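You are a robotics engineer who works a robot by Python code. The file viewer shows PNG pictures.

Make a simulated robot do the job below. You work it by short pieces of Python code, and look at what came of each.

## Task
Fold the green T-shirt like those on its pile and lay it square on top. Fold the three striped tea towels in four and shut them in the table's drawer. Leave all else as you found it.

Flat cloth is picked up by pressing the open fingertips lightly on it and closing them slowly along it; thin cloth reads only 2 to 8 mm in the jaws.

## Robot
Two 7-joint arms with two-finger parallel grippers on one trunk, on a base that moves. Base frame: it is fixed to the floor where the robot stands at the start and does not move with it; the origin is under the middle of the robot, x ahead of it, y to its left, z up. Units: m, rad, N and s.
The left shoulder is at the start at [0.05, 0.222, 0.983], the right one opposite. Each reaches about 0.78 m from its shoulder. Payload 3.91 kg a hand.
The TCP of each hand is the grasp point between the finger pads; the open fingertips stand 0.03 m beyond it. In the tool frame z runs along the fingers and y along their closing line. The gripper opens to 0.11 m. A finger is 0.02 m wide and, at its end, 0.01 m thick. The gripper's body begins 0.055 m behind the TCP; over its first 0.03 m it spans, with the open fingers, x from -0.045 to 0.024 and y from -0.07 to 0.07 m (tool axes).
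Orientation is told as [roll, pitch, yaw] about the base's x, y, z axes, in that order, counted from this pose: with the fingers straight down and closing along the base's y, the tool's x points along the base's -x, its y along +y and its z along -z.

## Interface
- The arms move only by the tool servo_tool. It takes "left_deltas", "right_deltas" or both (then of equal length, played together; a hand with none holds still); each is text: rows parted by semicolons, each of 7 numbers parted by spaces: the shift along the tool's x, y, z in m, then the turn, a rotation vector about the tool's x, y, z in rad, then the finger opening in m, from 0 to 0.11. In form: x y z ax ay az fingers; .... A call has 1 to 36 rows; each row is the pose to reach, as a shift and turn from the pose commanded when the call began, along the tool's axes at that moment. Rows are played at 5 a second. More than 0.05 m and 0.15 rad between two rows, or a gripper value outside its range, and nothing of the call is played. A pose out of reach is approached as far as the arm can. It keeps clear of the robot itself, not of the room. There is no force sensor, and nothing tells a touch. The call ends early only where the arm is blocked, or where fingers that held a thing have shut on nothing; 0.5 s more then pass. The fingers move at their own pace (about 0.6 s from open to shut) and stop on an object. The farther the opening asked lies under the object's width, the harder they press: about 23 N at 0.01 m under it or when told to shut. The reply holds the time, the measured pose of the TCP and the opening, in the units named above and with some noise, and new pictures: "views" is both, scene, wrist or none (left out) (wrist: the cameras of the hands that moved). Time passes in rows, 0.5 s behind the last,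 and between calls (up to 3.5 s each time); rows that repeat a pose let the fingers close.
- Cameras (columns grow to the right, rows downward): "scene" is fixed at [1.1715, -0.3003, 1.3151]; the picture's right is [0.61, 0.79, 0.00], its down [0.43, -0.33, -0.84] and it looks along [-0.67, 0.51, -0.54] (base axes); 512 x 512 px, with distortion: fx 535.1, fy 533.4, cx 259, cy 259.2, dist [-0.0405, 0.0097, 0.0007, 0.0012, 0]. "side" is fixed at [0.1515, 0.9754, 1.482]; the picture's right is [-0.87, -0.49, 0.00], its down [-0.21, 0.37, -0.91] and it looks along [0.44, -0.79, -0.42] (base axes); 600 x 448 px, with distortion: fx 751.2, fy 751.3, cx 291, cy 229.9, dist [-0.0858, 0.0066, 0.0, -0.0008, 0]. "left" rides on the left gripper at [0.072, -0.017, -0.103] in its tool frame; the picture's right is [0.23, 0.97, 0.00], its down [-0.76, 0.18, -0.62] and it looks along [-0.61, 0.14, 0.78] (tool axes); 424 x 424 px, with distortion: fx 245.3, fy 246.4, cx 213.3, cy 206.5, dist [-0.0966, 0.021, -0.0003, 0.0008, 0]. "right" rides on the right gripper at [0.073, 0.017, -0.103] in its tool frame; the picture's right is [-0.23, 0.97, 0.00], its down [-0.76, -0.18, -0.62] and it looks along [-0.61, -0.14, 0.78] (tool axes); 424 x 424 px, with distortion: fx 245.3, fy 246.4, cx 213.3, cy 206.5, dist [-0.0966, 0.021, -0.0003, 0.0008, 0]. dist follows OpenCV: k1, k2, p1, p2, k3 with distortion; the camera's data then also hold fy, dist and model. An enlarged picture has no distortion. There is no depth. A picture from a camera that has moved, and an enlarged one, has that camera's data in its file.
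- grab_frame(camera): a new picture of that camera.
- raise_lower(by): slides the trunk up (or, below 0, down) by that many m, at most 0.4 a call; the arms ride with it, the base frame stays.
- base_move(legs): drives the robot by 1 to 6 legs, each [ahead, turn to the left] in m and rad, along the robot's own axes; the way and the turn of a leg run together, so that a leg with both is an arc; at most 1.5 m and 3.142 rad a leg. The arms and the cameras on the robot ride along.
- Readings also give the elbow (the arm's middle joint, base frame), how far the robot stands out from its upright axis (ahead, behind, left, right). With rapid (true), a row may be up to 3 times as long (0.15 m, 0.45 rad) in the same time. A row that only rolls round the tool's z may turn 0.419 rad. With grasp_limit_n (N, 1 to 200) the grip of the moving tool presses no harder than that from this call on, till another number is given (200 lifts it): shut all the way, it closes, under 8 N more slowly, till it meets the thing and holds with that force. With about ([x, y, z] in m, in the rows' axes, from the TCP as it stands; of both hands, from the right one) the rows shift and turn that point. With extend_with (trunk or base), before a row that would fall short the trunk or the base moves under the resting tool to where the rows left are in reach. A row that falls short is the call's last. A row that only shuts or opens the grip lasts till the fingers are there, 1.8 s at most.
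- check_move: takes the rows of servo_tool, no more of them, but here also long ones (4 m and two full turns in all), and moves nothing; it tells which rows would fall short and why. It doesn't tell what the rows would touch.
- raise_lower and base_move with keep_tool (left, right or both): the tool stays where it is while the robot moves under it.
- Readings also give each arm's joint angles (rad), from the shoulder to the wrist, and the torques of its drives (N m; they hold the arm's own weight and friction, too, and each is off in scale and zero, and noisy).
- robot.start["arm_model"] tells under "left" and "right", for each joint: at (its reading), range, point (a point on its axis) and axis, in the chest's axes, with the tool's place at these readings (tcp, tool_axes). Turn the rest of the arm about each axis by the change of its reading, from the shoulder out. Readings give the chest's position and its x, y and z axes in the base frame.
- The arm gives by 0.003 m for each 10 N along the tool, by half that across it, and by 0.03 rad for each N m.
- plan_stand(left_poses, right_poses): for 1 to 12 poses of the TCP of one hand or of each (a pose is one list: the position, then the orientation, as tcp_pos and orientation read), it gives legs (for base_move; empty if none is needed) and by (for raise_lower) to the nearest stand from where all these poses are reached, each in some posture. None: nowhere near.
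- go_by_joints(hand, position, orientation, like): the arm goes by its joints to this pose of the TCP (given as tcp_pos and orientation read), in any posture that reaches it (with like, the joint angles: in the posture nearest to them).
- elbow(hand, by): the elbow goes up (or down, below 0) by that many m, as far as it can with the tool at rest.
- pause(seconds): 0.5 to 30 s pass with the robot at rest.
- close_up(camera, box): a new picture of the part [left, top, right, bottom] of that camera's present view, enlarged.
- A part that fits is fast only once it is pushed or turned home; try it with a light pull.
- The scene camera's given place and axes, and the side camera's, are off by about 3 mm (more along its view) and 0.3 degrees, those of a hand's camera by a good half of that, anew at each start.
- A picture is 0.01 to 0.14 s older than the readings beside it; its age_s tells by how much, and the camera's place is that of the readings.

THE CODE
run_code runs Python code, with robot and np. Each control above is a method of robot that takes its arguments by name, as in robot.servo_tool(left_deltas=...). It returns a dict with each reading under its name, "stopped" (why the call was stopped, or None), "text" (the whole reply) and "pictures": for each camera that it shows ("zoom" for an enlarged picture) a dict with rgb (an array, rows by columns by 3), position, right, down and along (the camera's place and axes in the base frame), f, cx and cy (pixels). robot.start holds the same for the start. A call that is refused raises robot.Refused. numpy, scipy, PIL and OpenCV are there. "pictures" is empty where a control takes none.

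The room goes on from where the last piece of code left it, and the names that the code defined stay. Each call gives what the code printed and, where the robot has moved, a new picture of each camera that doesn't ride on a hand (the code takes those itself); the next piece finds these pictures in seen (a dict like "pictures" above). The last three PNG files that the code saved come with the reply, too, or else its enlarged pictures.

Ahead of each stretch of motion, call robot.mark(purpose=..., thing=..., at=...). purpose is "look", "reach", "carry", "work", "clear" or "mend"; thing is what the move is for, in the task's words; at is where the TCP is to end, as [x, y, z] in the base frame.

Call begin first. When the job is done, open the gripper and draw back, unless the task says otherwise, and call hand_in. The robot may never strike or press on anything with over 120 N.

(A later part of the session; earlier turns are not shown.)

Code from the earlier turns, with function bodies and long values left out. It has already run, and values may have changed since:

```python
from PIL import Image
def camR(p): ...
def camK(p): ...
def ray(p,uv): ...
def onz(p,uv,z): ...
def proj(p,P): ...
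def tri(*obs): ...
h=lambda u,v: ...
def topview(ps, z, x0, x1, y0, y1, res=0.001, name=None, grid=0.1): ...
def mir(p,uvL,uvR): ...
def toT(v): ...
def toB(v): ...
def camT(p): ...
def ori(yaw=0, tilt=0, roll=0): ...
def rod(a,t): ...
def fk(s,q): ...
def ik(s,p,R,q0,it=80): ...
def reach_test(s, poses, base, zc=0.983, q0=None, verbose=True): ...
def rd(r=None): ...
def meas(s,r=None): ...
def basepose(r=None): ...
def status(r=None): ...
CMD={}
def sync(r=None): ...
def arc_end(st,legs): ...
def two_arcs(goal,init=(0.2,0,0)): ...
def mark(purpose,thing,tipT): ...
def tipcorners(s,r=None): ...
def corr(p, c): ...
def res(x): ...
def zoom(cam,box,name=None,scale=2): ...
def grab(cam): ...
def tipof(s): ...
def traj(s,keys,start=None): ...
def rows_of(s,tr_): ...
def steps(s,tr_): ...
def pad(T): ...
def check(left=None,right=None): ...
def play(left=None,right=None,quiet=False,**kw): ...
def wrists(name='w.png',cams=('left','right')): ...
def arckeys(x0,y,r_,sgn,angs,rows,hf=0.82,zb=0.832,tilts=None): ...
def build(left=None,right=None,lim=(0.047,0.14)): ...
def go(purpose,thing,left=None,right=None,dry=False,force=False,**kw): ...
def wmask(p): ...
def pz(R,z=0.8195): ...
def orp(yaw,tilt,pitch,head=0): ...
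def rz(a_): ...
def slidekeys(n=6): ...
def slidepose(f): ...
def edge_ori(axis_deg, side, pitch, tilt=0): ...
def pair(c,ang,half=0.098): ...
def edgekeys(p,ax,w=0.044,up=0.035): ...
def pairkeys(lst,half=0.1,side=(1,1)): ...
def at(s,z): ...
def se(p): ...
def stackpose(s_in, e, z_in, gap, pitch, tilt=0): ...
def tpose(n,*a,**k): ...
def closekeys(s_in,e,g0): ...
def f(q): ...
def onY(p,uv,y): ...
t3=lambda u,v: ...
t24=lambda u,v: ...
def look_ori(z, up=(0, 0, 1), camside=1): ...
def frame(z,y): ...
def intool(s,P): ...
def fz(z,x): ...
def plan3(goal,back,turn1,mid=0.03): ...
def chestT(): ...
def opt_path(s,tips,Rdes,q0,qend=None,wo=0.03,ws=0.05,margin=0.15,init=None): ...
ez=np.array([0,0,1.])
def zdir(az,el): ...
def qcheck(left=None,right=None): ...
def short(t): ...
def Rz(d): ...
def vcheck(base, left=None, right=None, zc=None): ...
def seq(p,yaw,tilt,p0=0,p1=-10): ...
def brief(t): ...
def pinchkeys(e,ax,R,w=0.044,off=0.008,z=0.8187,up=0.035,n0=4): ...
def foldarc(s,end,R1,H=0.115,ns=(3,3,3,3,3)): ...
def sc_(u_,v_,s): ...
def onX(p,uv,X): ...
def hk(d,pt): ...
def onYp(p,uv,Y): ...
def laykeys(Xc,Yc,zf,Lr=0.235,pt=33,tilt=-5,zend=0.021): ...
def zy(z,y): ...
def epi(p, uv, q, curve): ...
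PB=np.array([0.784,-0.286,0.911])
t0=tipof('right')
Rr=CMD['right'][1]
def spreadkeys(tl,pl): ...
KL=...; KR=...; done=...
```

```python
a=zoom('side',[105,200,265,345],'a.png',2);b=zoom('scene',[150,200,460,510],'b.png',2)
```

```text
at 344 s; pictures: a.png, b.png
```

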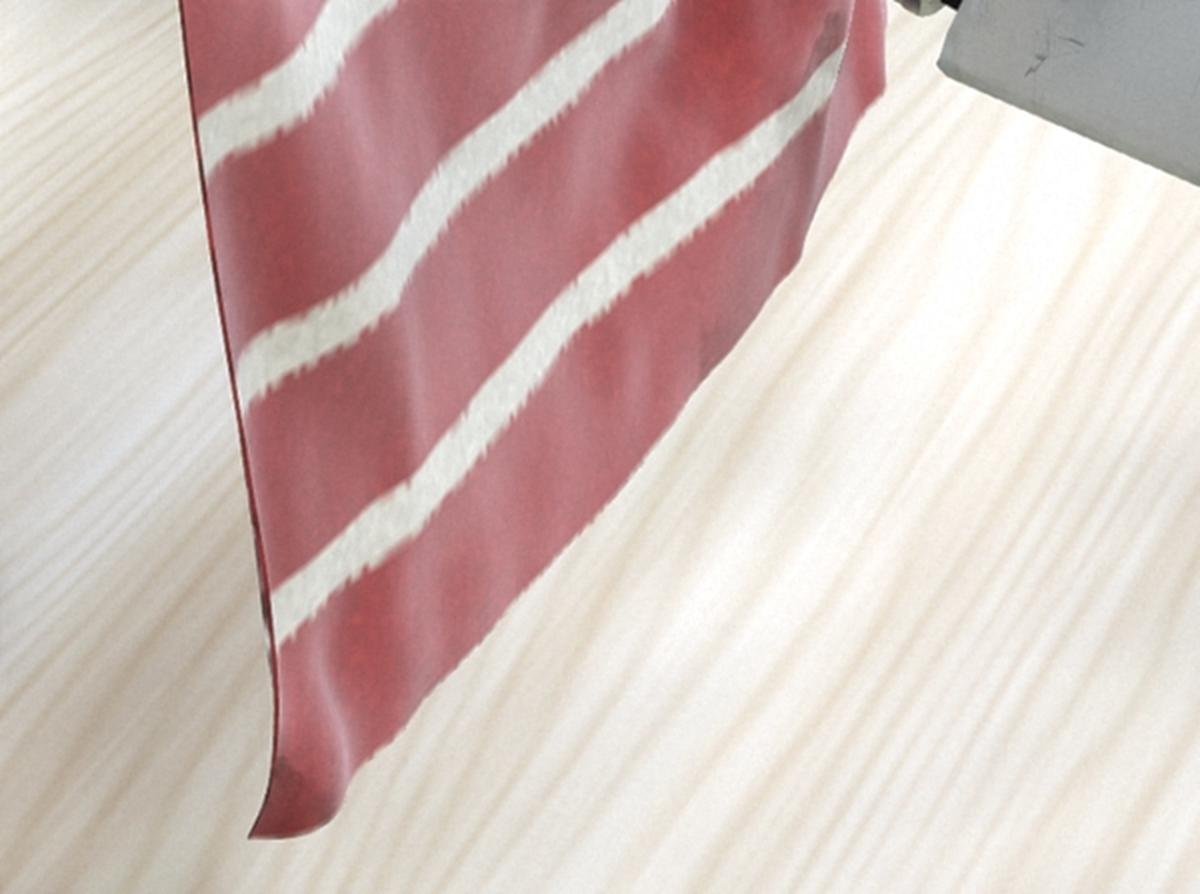

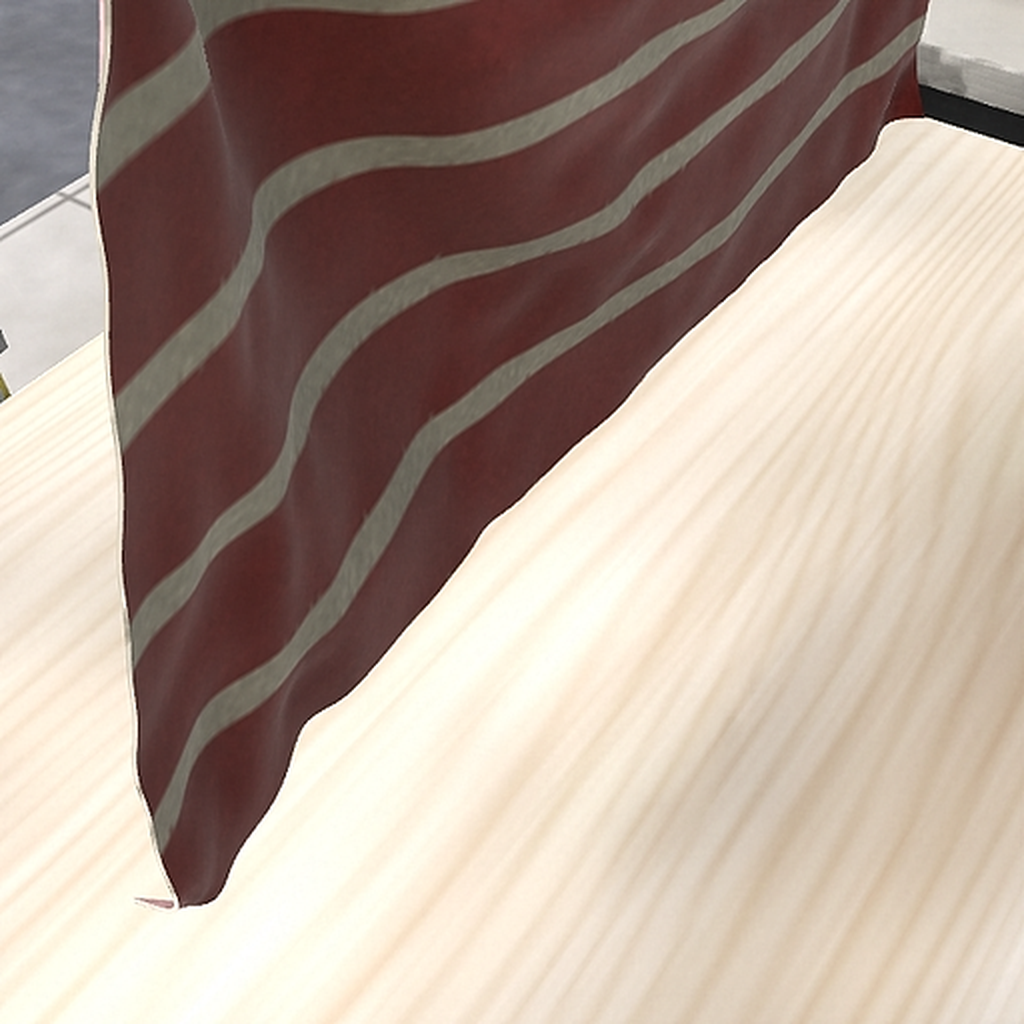

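```python
print('D',tri((a,h(249,838)),(b,h(920,117))));print('C',tri((a,h(886,93)),(b,h(140,900))))
hemb=[(178,908),(220,895),(305,720),(350,692),(487,528),(620,410),(750,270),(870,155),(885,122)]
for uv in [(345,790),(450,680),(600,515),(700,385),(800,260)]:print(epi(a,uv,b,hemb))
YL,YR=0.108,-0.378;XH=0.715
def redkeys(lst):
    KL=[];KR=[]
    for n,s_,z_,pr,(yl,tl,pl) in lst:
        KL.append((n,np.array([XH+s_,YL,0.82+z_]),orp(yl,tl,pl),None));KR.append((n,np.array([XH+s_,YR,0.82+z_]),orp(-90,0,pr),None))
    return KL,KR
lay=[(7,-0.02,0.385,22,(90,-62,25)),(2,0.0,0.345,18,(90,-62,20)),(3,0.09,0.27,12,(90,-62,10)),(3,0.185,0.175,8,(90,-60,5))]
fold=[(3,0.135,0.135,22,(90,-58,22)),(3,0.06,0.07,36,(90,-52,48)),(3,0.012,0.02,42,(0,0,0))]
KL,KR=redkeys(lay+fold);KL[-1]=(3,KL[-1][1],fz((0.12,-0.68,-0.72),(-1,0,0)),None);KL[-2]=(3,KL[-2][1],fz((0.2,-0.74,-0.64),(-0.9,-0.3,0.3)),None);KL[-3]=(3,KL[-3][1],fz((0.2,-0.8,-0.55),(-0.5,-0.5,0.7)),None)
n,t=qcheck(KL,KR);print(n,brief(short(t)))
```

```text
D (array([0.8321, 0.1035, 0.9111]), [0.0006, 0.0006])
C (array([ 0.8293, -0.3909,  0.887 ]), [0.0145, 0.0145])
(array([0.823 , 0.0738, 0.9068]), [0.0, 0.0])
(array([0.8215, 0.0175, 0.9033]), [0.0004, 0.0004])
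(array([ 0.8189, -0.0752,  0.899 ]), [0.0002, 0.0002])
(array([ 0.8196, -0.1524,  0.8978]), [0.0001, 0.0001])
(array([ 0.8168, -0.2289,  0.9001]), [0.0001, 0.0001])
29 left hand would fall short: row 16..29 (row 16: the arm is stretched; short by 0.016 m and 0.017 rad
at 344 s; pictures: scene, side
```

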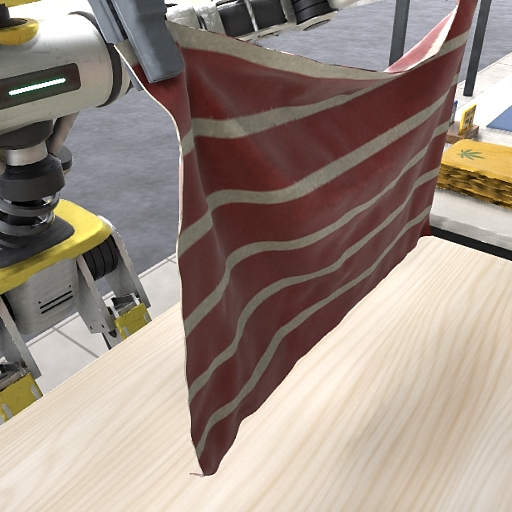

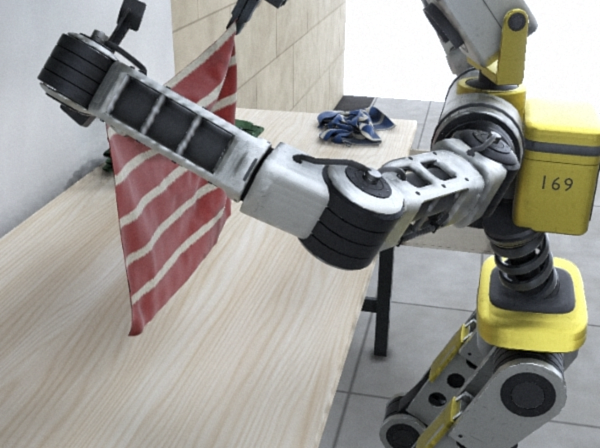

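```python
done=False
for XH,tl,pl in [(0.70,-58,18),(0.69,-56,22),(0.685,-52,25),(0.68,-50,30)]:
    lay=[(7,-0.02,0.378,22,(90,-62,28)),(2,0.004,0.33,18,(90,-60,26)),(3,0.09,0.255,12,(90,tl,pl+3)),(3,0.178,0.168,8,(90,tl,pl))]
    KL,KR=redkeys(lay+fold);KL[-1]=(3,KL[-1][1],fz((0.12,-0.68,-0.72),(-1,0,0)),None);KL[-2]=(3,KL[-2][1],fz((0.2,-0.74,-0.64),(-0.9,-0.3,0.3)),None);KL[-3]=(3,KL[-3][1],fz((0.25,-0.8,-0.55),(-0.4,-0.55,0.7)),None)
    n,t=qcheck(KL,KR);print(XH,n,brief(short(t)))
    if 'every row' in t: done=True;break
if done:
    go('work','red tea towel',KL[:4],KR[:4])
    a=zoom('side',[100,160,380,380],'a.png',2);b=zoom('scene',[0,100,512,512],'b.png',2);W=wrists()
```

```text
0.7 29 left hand would fall short: row 29 (row 29: joint 7 at its end; short by 0.006 m and 0.087 rad
0.69 29 left hand would fall short: row 29 (row 29: joint 7 at its end; short by 0.007 m and 0.087 rad
0.685 29 left hand would fall short: row 29 (row 29: joint 7 at its end; short by 0.007 m and 0.087 rad
0.68 29 left hand would fall short: row 29 (row 29: joint 7 at its end; short by 0.006 m and 0.087 rad
at 344 s; pictures: scene, side
```

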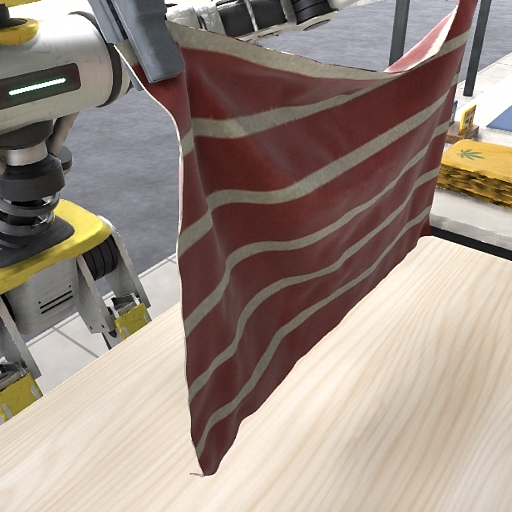

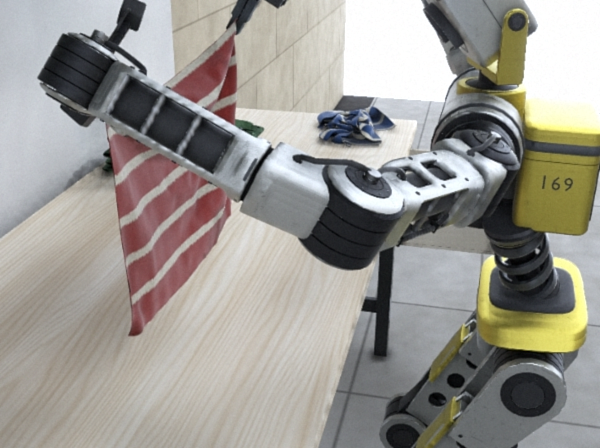

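```python
XH=0.70;tl,pl=-58,18
lay=[(7,-0.02,0.378,22,(90,-62,28)),(2,0.004,0.33,18,(90,-60,26)),(3,0.09,0.255,12,(90,tl,pl+3)),(3,0.178,0.168,8,(90,tl,pl))]
KL,KR=redkeys(lay+fold);RLf=[fz((0.25,-0.8,-0.55),(-0.4,-0.55,0.7)),fz((0.2,-0.74,-0.64),(-0.8,-0.4,0.4)),fz((0.08,-0.68,-0.72),(-0.96,-0.22,0.1))]
for i in range(3):KL[4+i]=(3,KL[4+i][1],RLf[i],None)
n,t=qcheck(KL,KR);print(XH,n,brief(short(t)))
if 'every row' in t:
    go('work','red tea towel',KL[:4],KR[:4])
    a=zoom('side',[100,160,380,400],'a.png',2);b=zoom('scene',[0,100,512,512],'b.png',2);W=wrists()
```

```text
0.7 28 every row is in reach
rows 16 {'left': array([0.041, 0.035]), 'right': array([0.042, 0.036])}
every row is in reach
left tip [0.8776 0.1076 0.9876] yaw/tilt/roll [ 63.4 -53.7 -31.7] w 0.0021 q [ 1.57  1.03 -1.78  0.82 -0.37  1.5  -2.08] elb [0.57 0.22 1.14]
right tip [ 0.8779 -0.3777  0.9878] yaw/tilt/roll [-90.    0.2   8. ] w 0.0021 q [ 2.    0.38 -2.07  1.36 -1.21  1.27 -0.75] elb [ 0.64 -0.57  1.26]
t 347.9 base [ 0.3338 -0.2423 -1.3844] chest z 1.1462 stopped: None
lag {'left': array([-0.0004, -0.0004, -0.0004]), 'right': array([-0.0001,  0.0004, -0.0002])}
at 348 s; pictures: scene, side, a.png, b.png, w.png
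```

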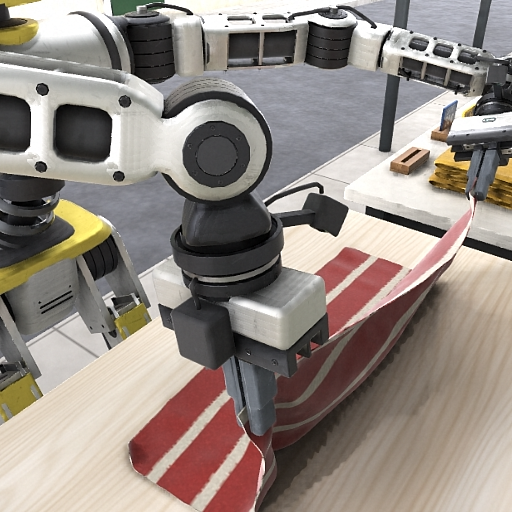

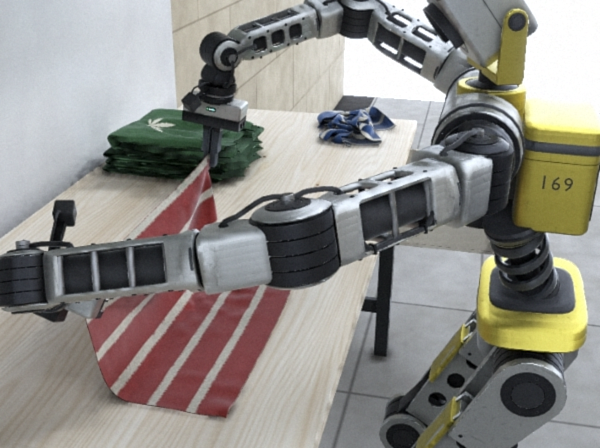

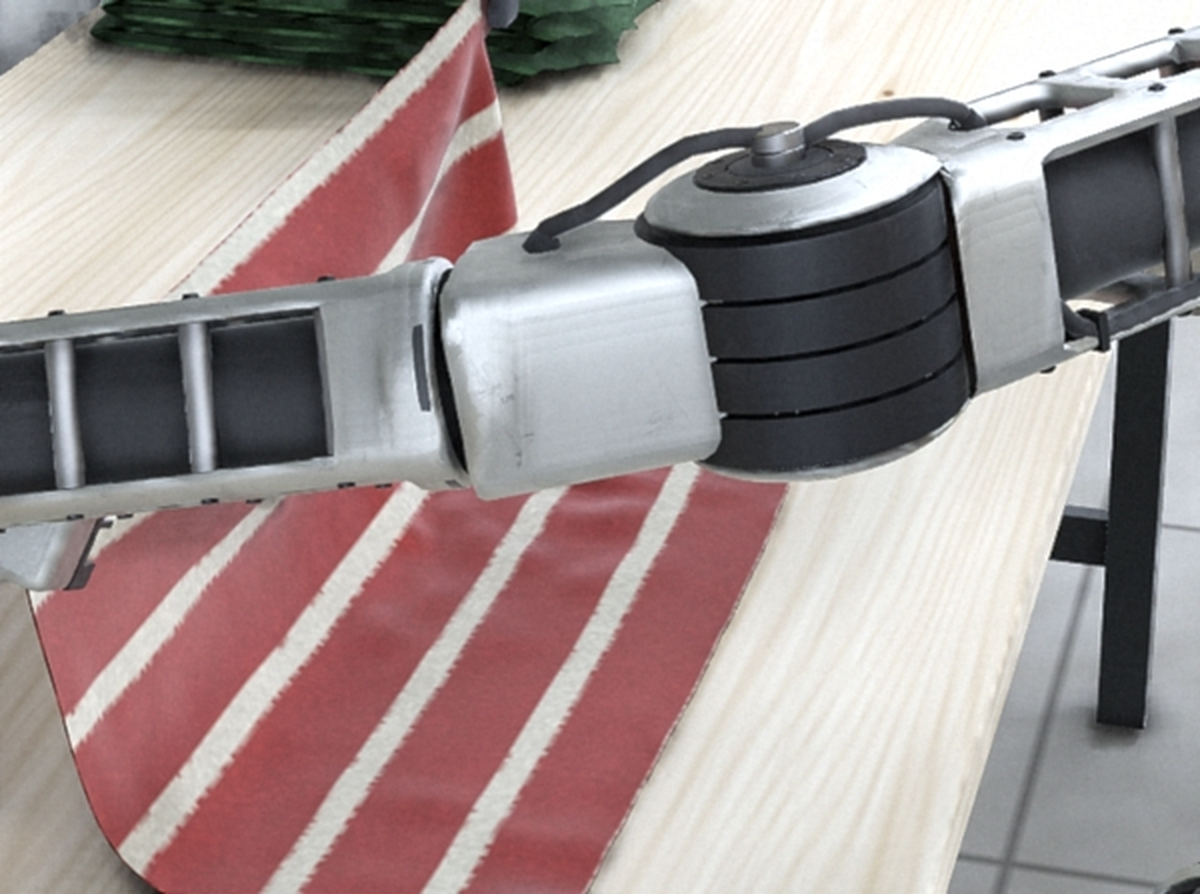

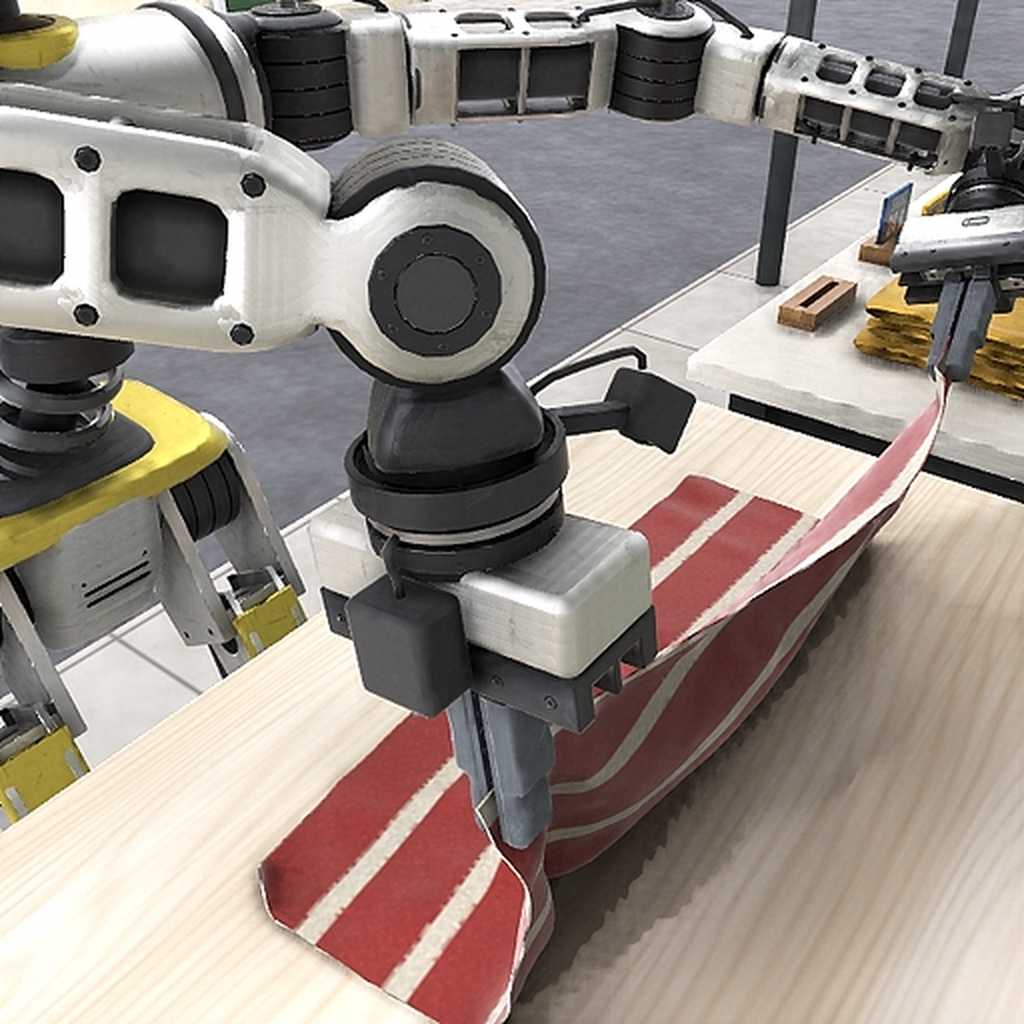

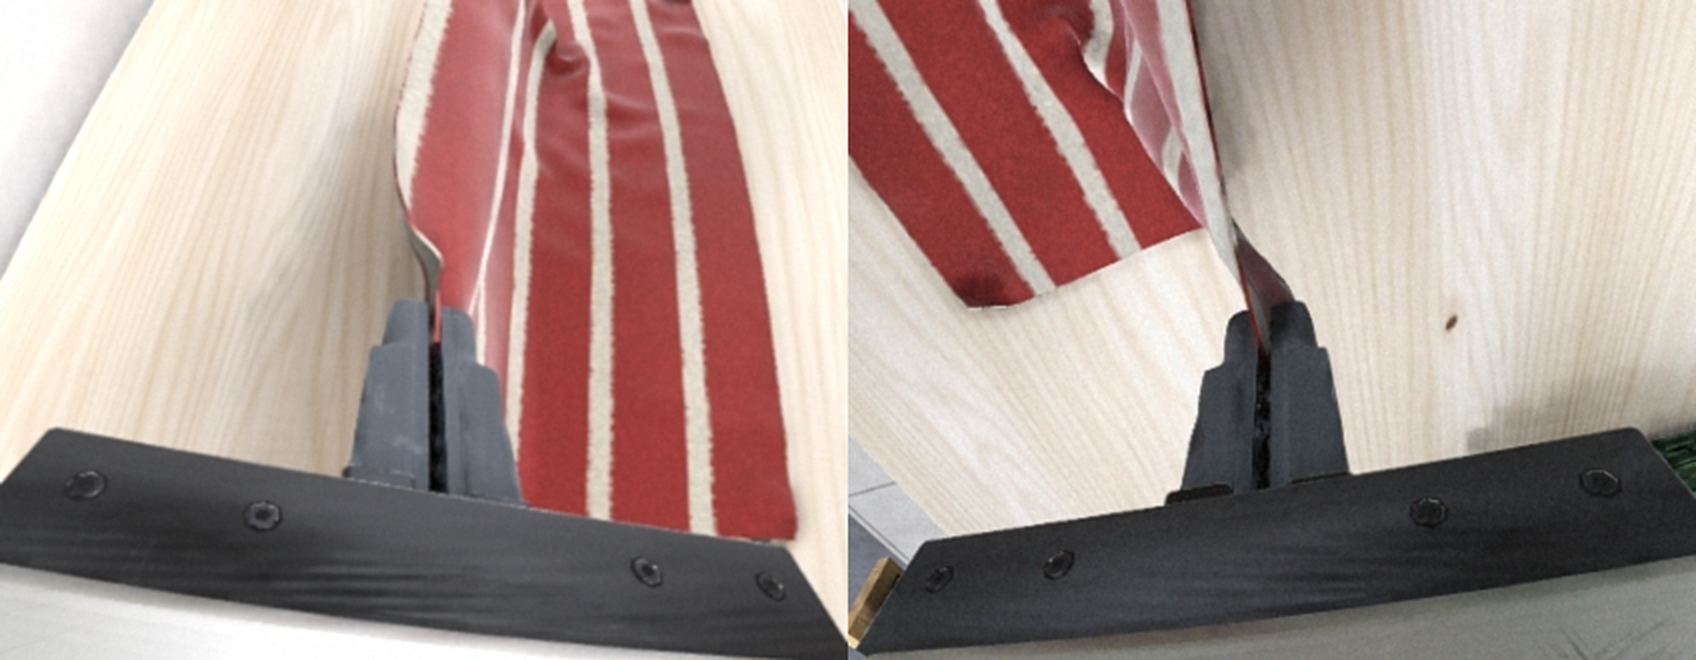

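```python
def wm(p):
    m=wmask(p);p['mask']=m['mask'] if isinstance(m,dict) else m;return p
sd=zoom('side',[90,260,330,440]);sc=grab('scene')
t1=topview([sc,sd],0.822,0.62,0.95,-0.45,0.2,0.0006,None,0.05);t2=topview([wm(W[1]),wm(W[0])],0.822,0.62,0.95,-0.45,0.2,0.0006,None,0.05)
Image.fromarray(np.vstack([t1,t2])).save('b.png')
print('D',onz(W[0],h(797,540),0.822),onz(b,h(692,475),0.822));print('C',onz(W[1],h(968-848,306),0.826),onz(b,h(260,868),0.83))
for uv in [(780,400),(745,170),(715,40)]:print(onz(W[0],h(*uv),0.822))
for uv in [(1055-848,289),(1140-848,251)]:print('right edge',onz(W[1],h(*uv),0.822))
```

```text
D [0.682  0.1312 0.822 ] [0.683  0.1308 0.822 ]
C [ 0.7015 -0.3887  0.826 ] [ 0.7042 -0.3844  0.83  ]
[0.6818 0.0455 0.822 ]
[ 0.6788 -0.1468  0.822 ]
[ 0.681  -0.3099  0.822 ]
right edge [ 0.7555 -0.3964  0.822 ]
right edge [ 0.8142 -0.3896  0.822 ]
at 348 s; pictures: b.png
```

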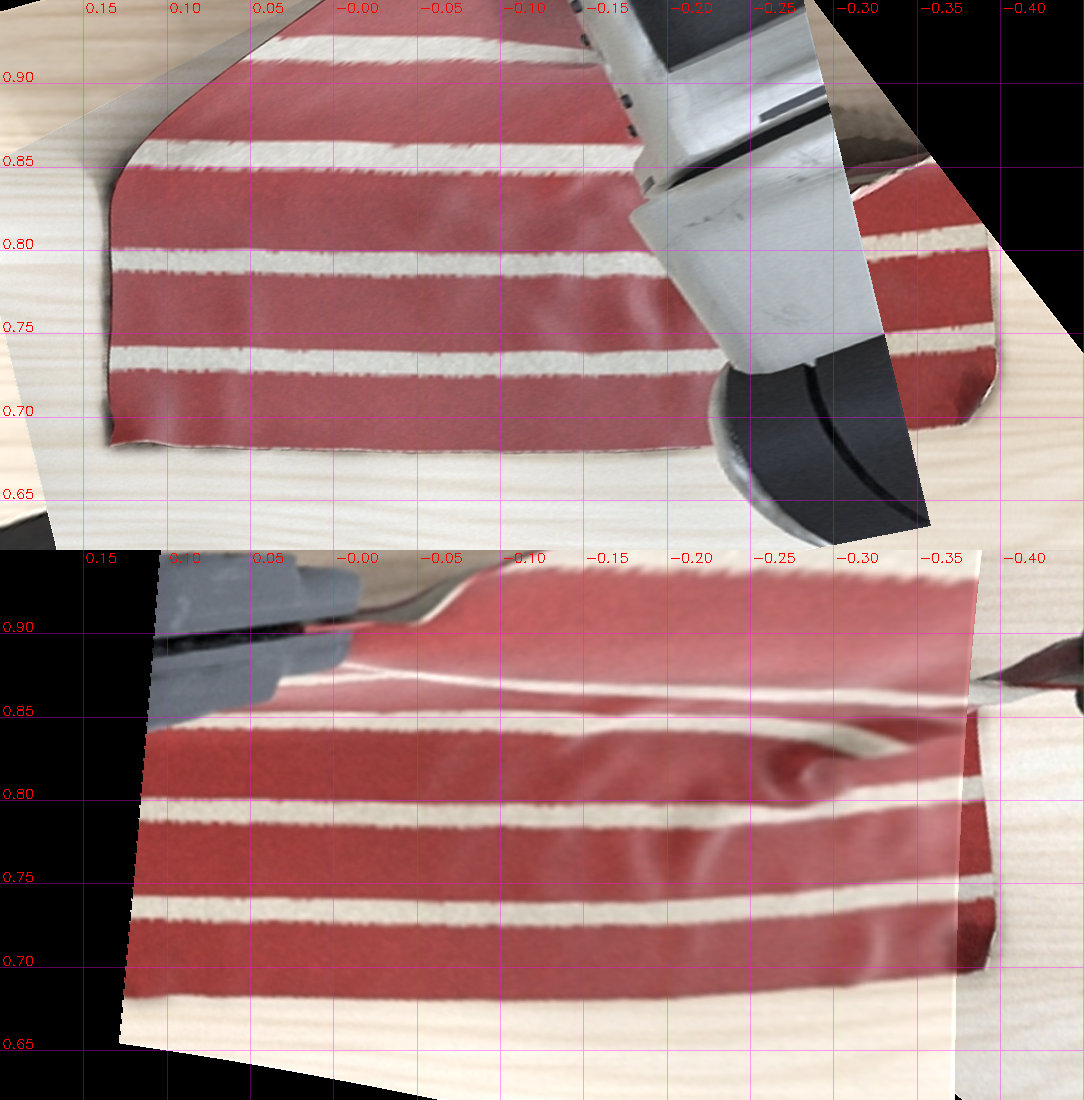

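```python
EL=np.array([0.691,0.109,0.84]);ER=np.array([0.708,-0.381,0.836])
arc=[(0.125,0.118),(0.05,0.055),(0,0)]
KL=[(n,EL+[s_,0,z_],R_,None) for n,(s_,z_),R_ in zip((3,4,4),arc,RLf)]
KR=[(n,ER+[s_*0.93,0,z_],orp(-90,0,p_),None) for n,(s_,z_),p_ in zip((3,4,4),arc,(22,36,44))]
n,t=qcheck(KL,KR);print(n,brief(short(t)))
if 'every row' in t:
    go('work','red tea towel',KL,KR)
    a=zoom('side',[90,210,350,440],'a.png',2);b=zoom('scene',[60,170,512,512],'b.png',2);W=wrists()
```

```text
12 every row is in reach
rows 12 {'left': array([0.029, 0.124]), 'right': array([0.029, 0.093])}
every row is in reach
left tip [0.6907 0.1093 0.8399] yaw/tilt/roll [ 12.7  -6.1 -43.3] w 0.0021 q [-0.18  1.    0.26  1.65 -1.37  1.58 -2.88] elb [0.39 0.23 0.99]
right tip [ 0.7075 -0.381   0.8362] yaw/tilt/roll [-89.8   0.1  43.8] w 0.0021 q [ 1.6   0.56 -2.33  2.41 -2.85  1.46  0.61] elb [ 0.63 -0.62  1.14]
t 353.3 base [ 0.3338 -0.2423 -1.3844] chest z 1.1461 stopped: None
lag {'left': array([-0.0002,  0.0004, -0.0001]), 'right': array([-0.0004, -0.0001,  0.0003])}
at 354 s; pictures: scene, side, a.png, b.png, w.png
```

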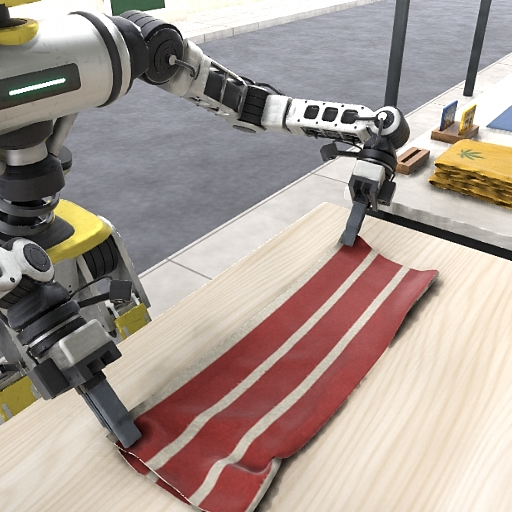

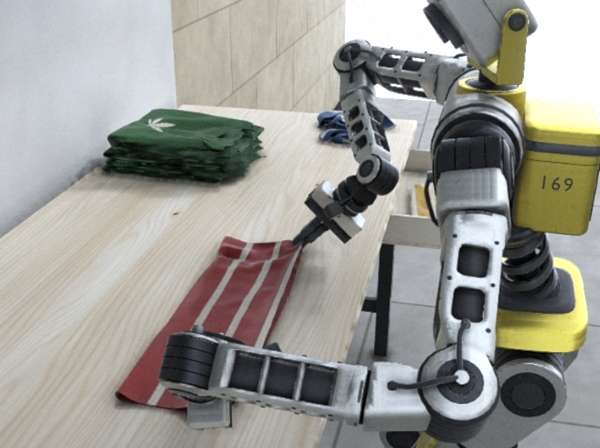

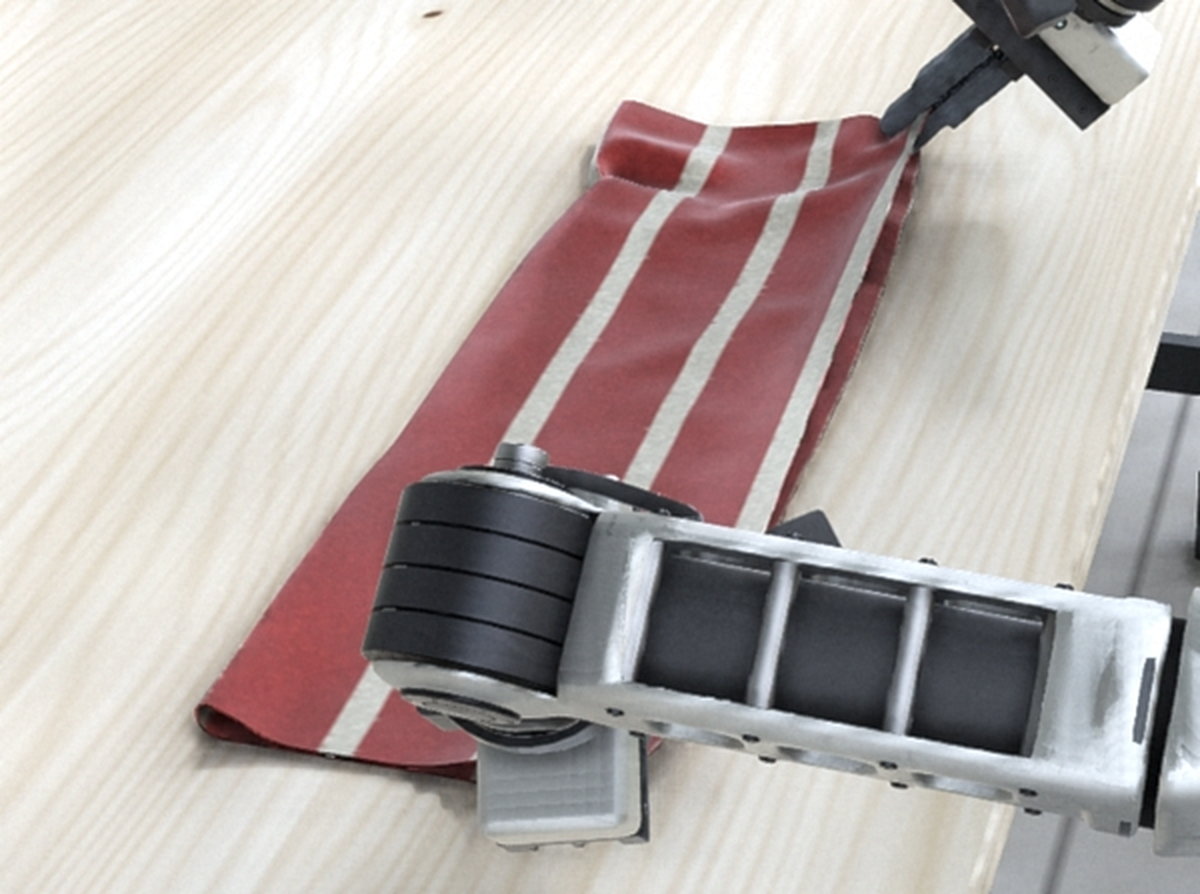

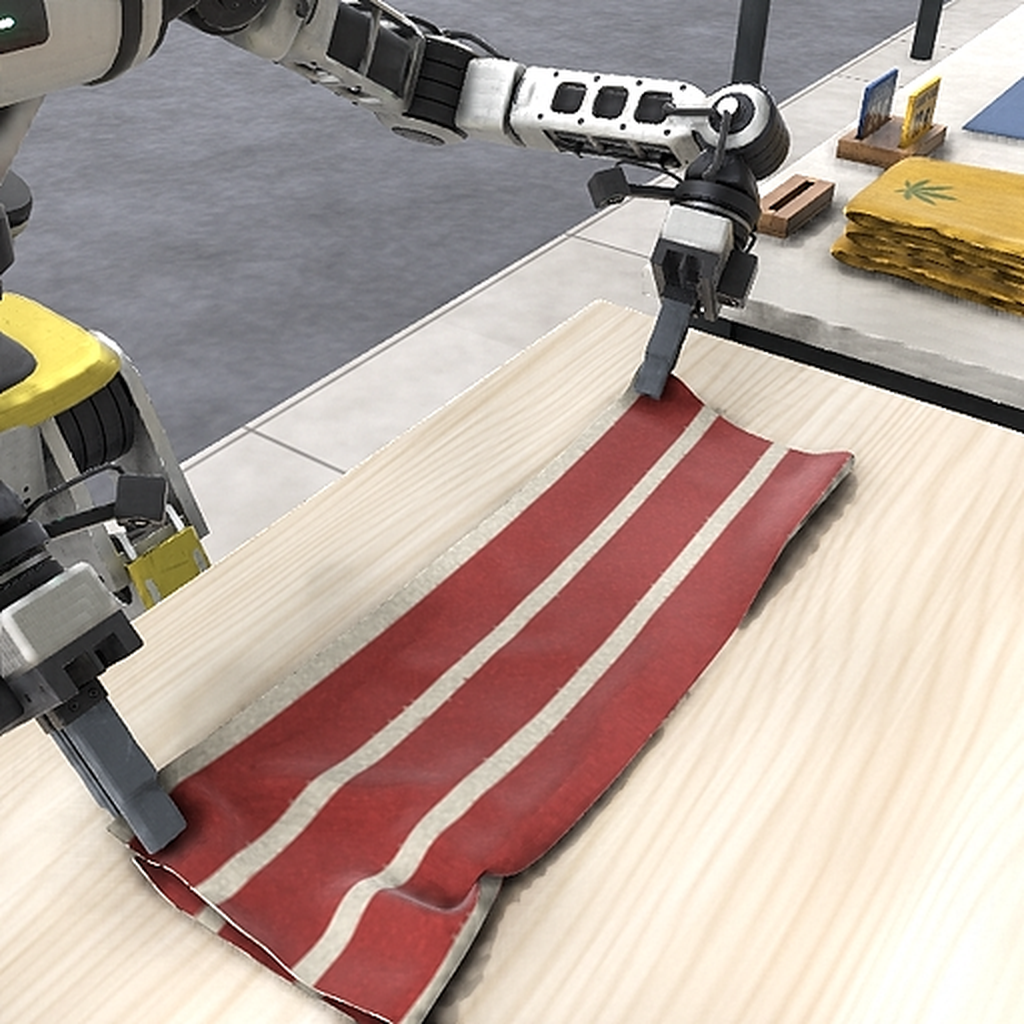

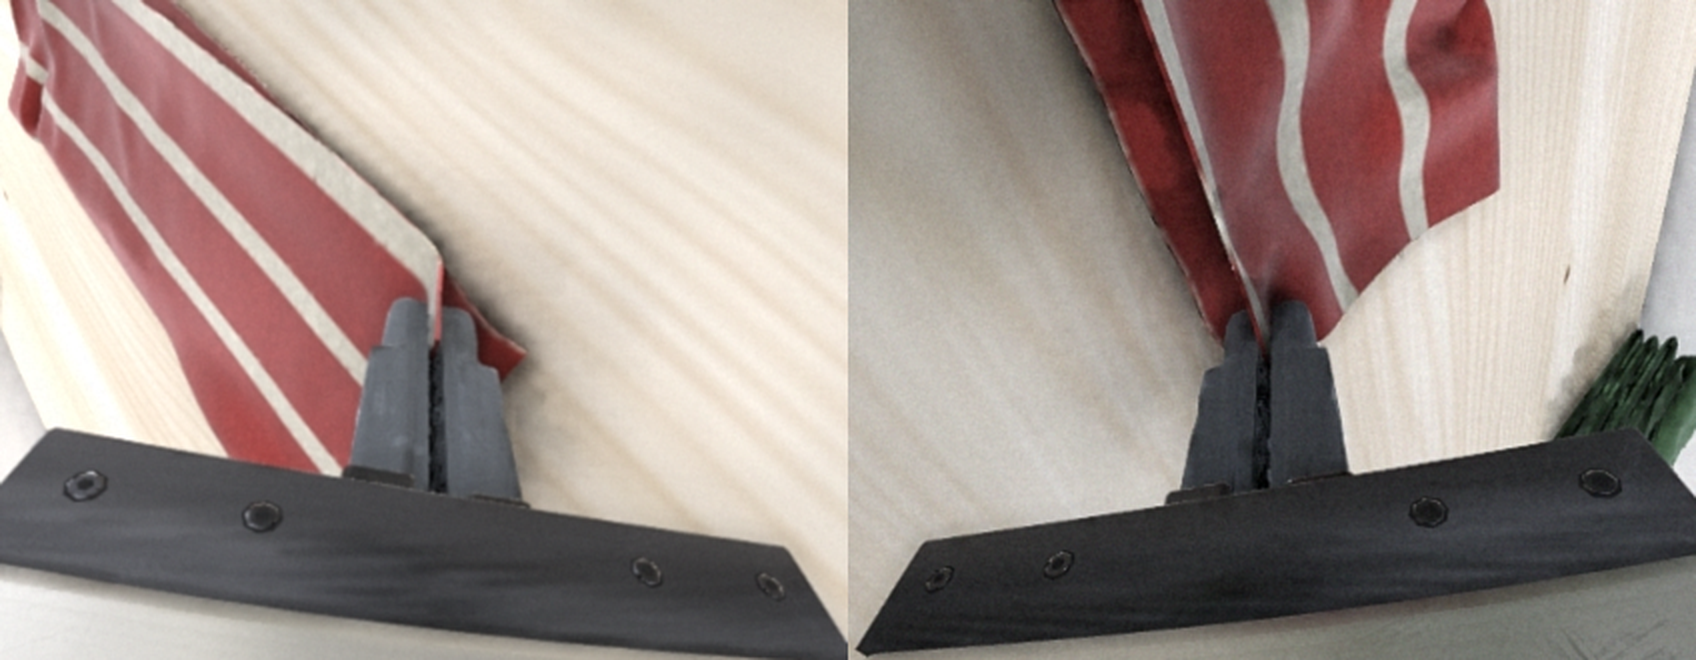

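```python
tl_=tipof('left');tr_=tipof('right');Rr=CMD['right'][1]
Rp=orp(90,8,2.5,-90)
KL=[(2,tl_+ez*0.002,None,0.018),(3,tl_+[0,0.045,0.012],None,0.02),(3,tl_+[0.02,0.06,0.06],None,0.03),(5,np.array([0.765,0.122,0.92]),Rp,0.05)]
KR=[(2,tr_+ez*0.002,None,0.018),(3,tr_+[-0.035,0,0.014],orp(-90,0,36),0.02),(3,tr_+[-0.04,-0.05,0.08],orp(-90,0,22),0.03),(5,np.array([0.70,-0.62,0.98]),orp(-120,0,10),0.05)]
n,t=qcheck(KL,KR);print(n,brief(short(t)))
if 'every row' in t:
    go('clear','red tea towel',KL,KR)
    a=zoom('side',[90,210,350,440],'a.png',2);sc=grab('scene');W=wrists()
    t1=topview([a,sc],0.825,0.62,0.95,-0.45,0.2,0.0006,None,0.05);t2=topview([wm(W[1]),wm(W[0])],0.825,0.62,0.95,-0.45,0.2,0.0006,None,0.05)
    Image.fromarray(np.vstack([t1,t2])).save('b.png')
```

```text
15 right hand would fall short: row 6..14 (row 6: joint 4 at its end; short by 0.017 m and 0.07 rad
at 354 s; pictures: scene, side
```

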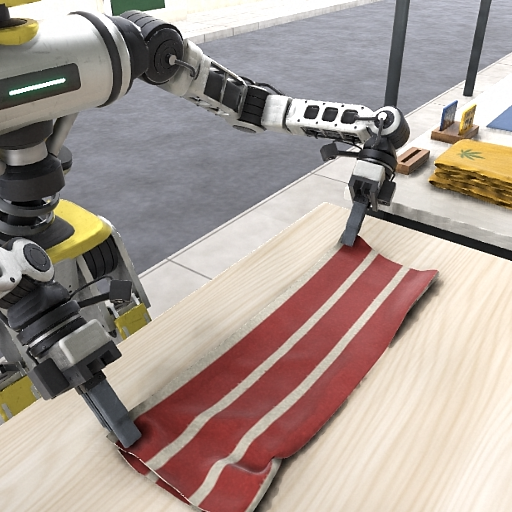

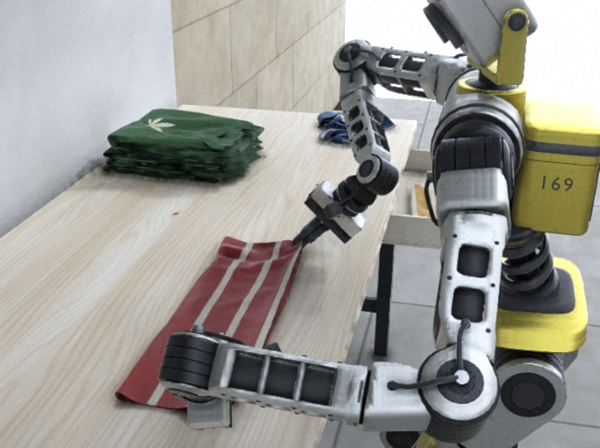

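```python
KR=[(2,tr_+ez*0.002,None,0.018),(3,tr_+[-0.012,-0.04,0.008],orp(-90,0,34),0.02),(3,tr_+[0,-0.10,0.06],orp(-95,0,18),0.03),(5,np.array([0.74,-0.62,0.97]),orp(-120,0,8),0.05)]
n,t=qcheck(KL,KR);print(n,brief(short(t)))
if 'every row' in t:
    go('clear','red tea towel',KL,KR)
    a=zoom('side',[90,210,350,440],'a.png',2);sc=grab('scene');W=wrists()
    t1=topview([a,sc],0.825,0.62,0.95,-0.45,0.2,0.0006,None,0.05);t2=topview([wm(W[1]),wm(W[0])],0.825,0.62,0.95,-0.45,0.2,0.0006,None,0.05)
    Image.fromarray(np.vstack([t1,t2])).save('b.png')
```

```text
15 every row is in reach
rows 15 {'left': array([0.023, 0.138]), 'right': array([0.032, 0.102])}
every row is in reach
left tip [0.7648 0.1215 0.9201] yaw/tilt/roll [ 0.2  7.9 -2.3] w 0.0499 q [ 0.6   1.16 -0.41  1.89 -1.86  1.75 -2.64] elb [0.48 0.25 1.05]
right tip [ 0.7406 -0.6202  0.9701] yaw/tilt/roll [-119.5   -4.2    7.1] w 0.0499 q [ 2.12  1.32 -2.06  1.92 -1.51  1.45 -0.51] elb [ 0.45 -0.75  1.18]
t 357.6 base [ 0.3338 -0.2423 -1.3844] chest z 1.146 stopped: None
lag {'left': array([-0.0002, -0.0007,  0.0001]), 'right': array([ 0.0004, -0.0003,  0.0001])}
at 358 s; pictures: scene, side, a.png, w.png, b.png
```

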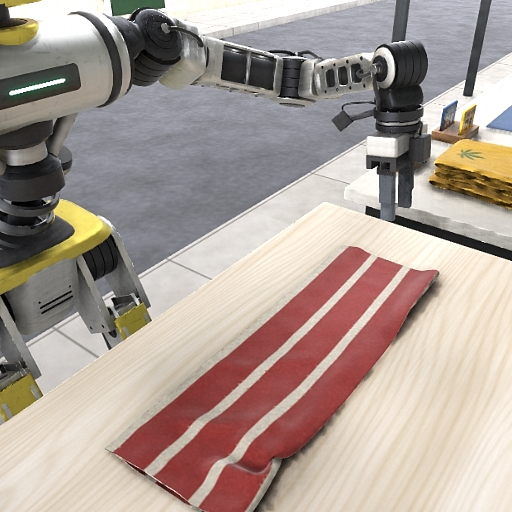

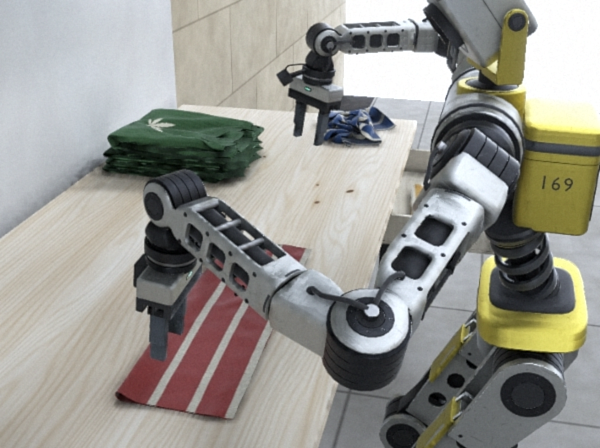

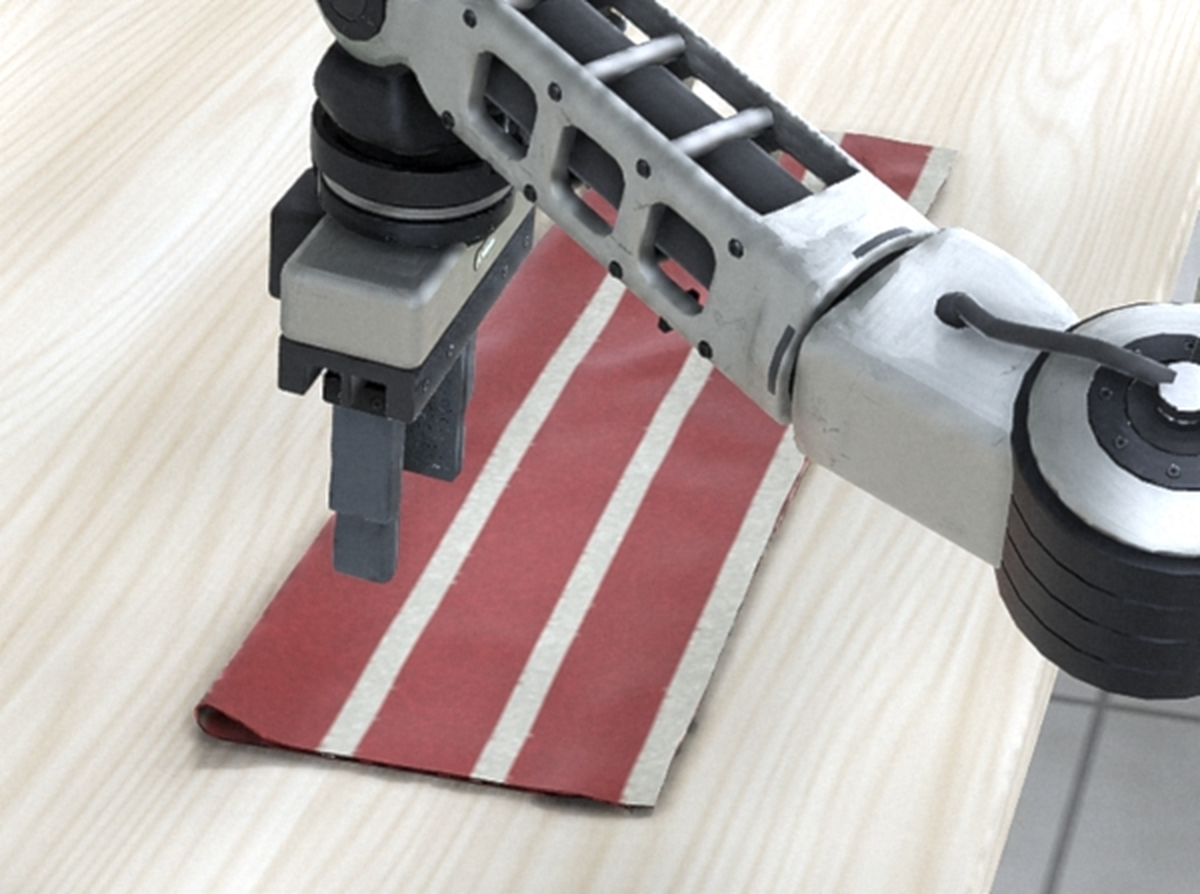

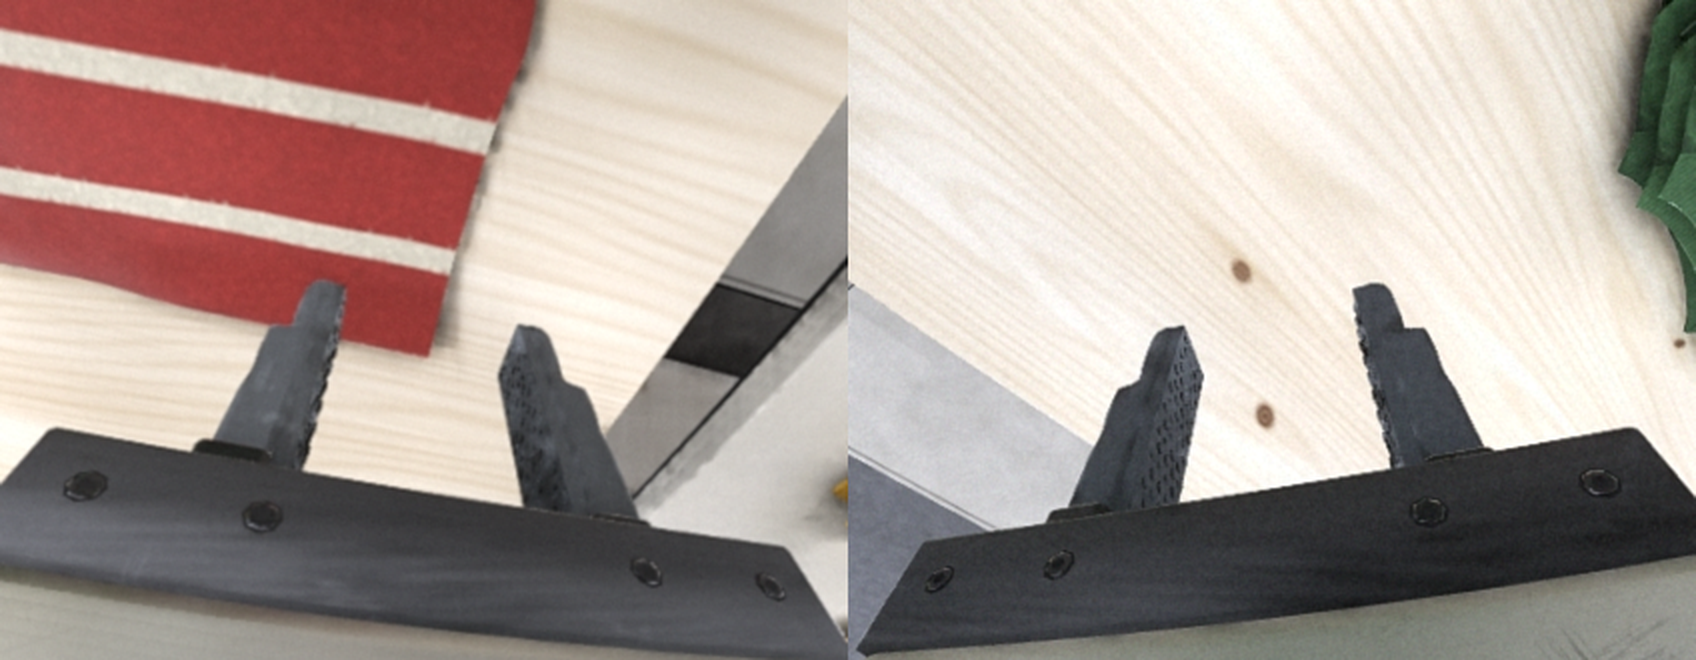

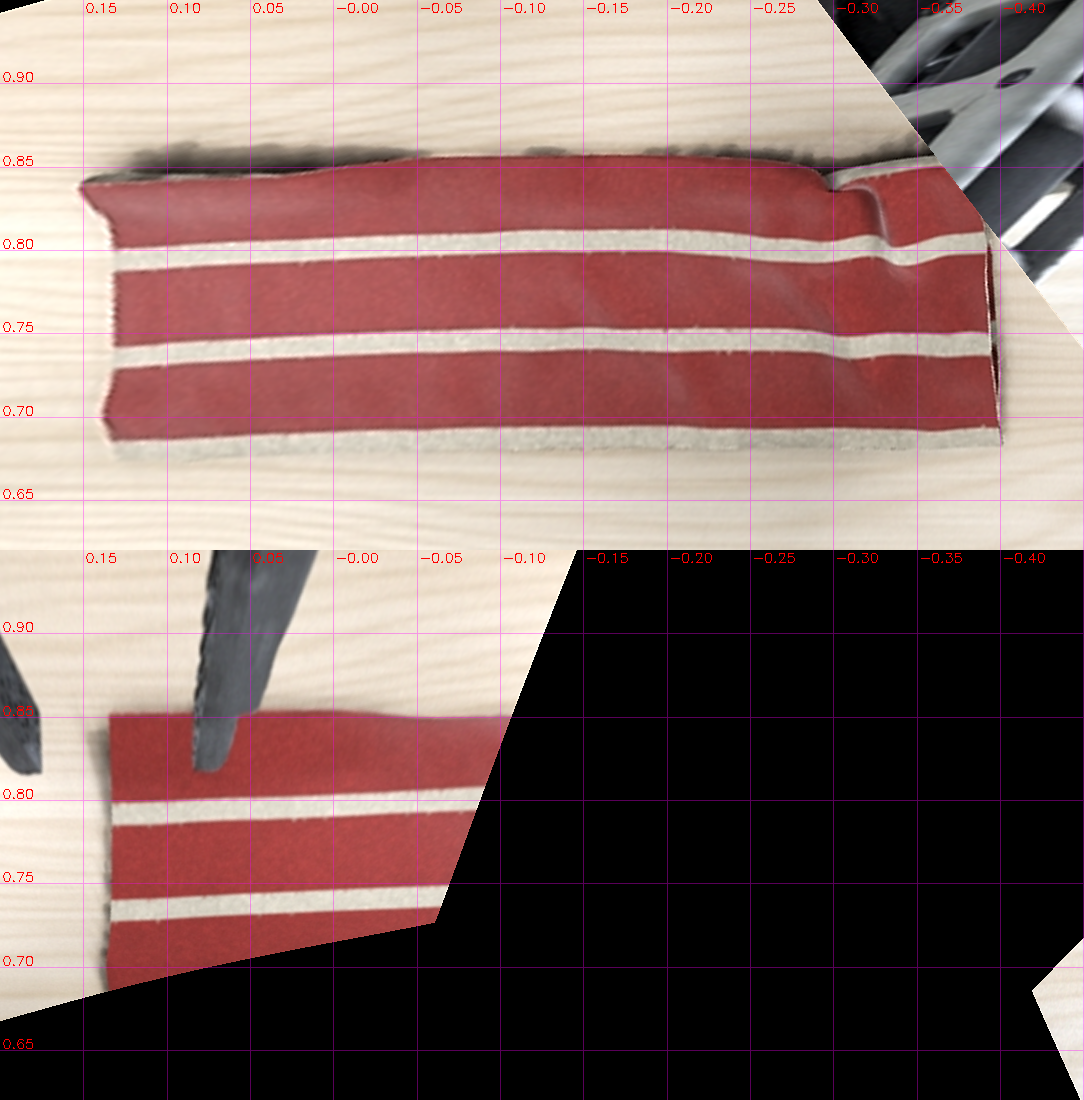

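```python
ax=np.array([0,-1.,0]);Rp=orp(90,4,2.5,-90)
KL=pinchkeys((0.759,0.1335),ax,Rp,w=0.048,off=0.010,z=0.8187,up=0.04,n0=3)
n,t=qcheck(KL,None);print(n,brief(short(t)))
if 'every row' in t:
    go('reach','red tea towel',KL,None)
    a=zoom('side',[100,320,260,440],'a.png',2);W=wrists(cams=('left',))
```

```text
18 every row is in reach
rows 18 {'left': array([0.034, 0.028])}
every row is in reach
left tip [0.7586 0.0982 0.8597] yaw/tilt/roll [ 0.   4.  -2.6] w 0.0052 q [ 0.54  1.08 -0.49  1.86 -1.95  1.7  -2.62] elb [0.49 0.23 1.03]
right tip [ 0.7402 -0.6202  0.9703] yaw/tilt/roll [-119.5   -4.1    7.1] w 0.0499 q [ 2.12  1.32 -2.06  1.92 -1.51  1.45 -0.51] elb [ 0.45 -0.75  1.18]
t 361.6 base [ 0.3338 -0.2423 -1.3844] chest z 1.1459 stopped: None
lag {'left': array([-0.0004, -0.0003,  0.0003])}
at 362 s; pictures: scene, side, a.png, w.png
```

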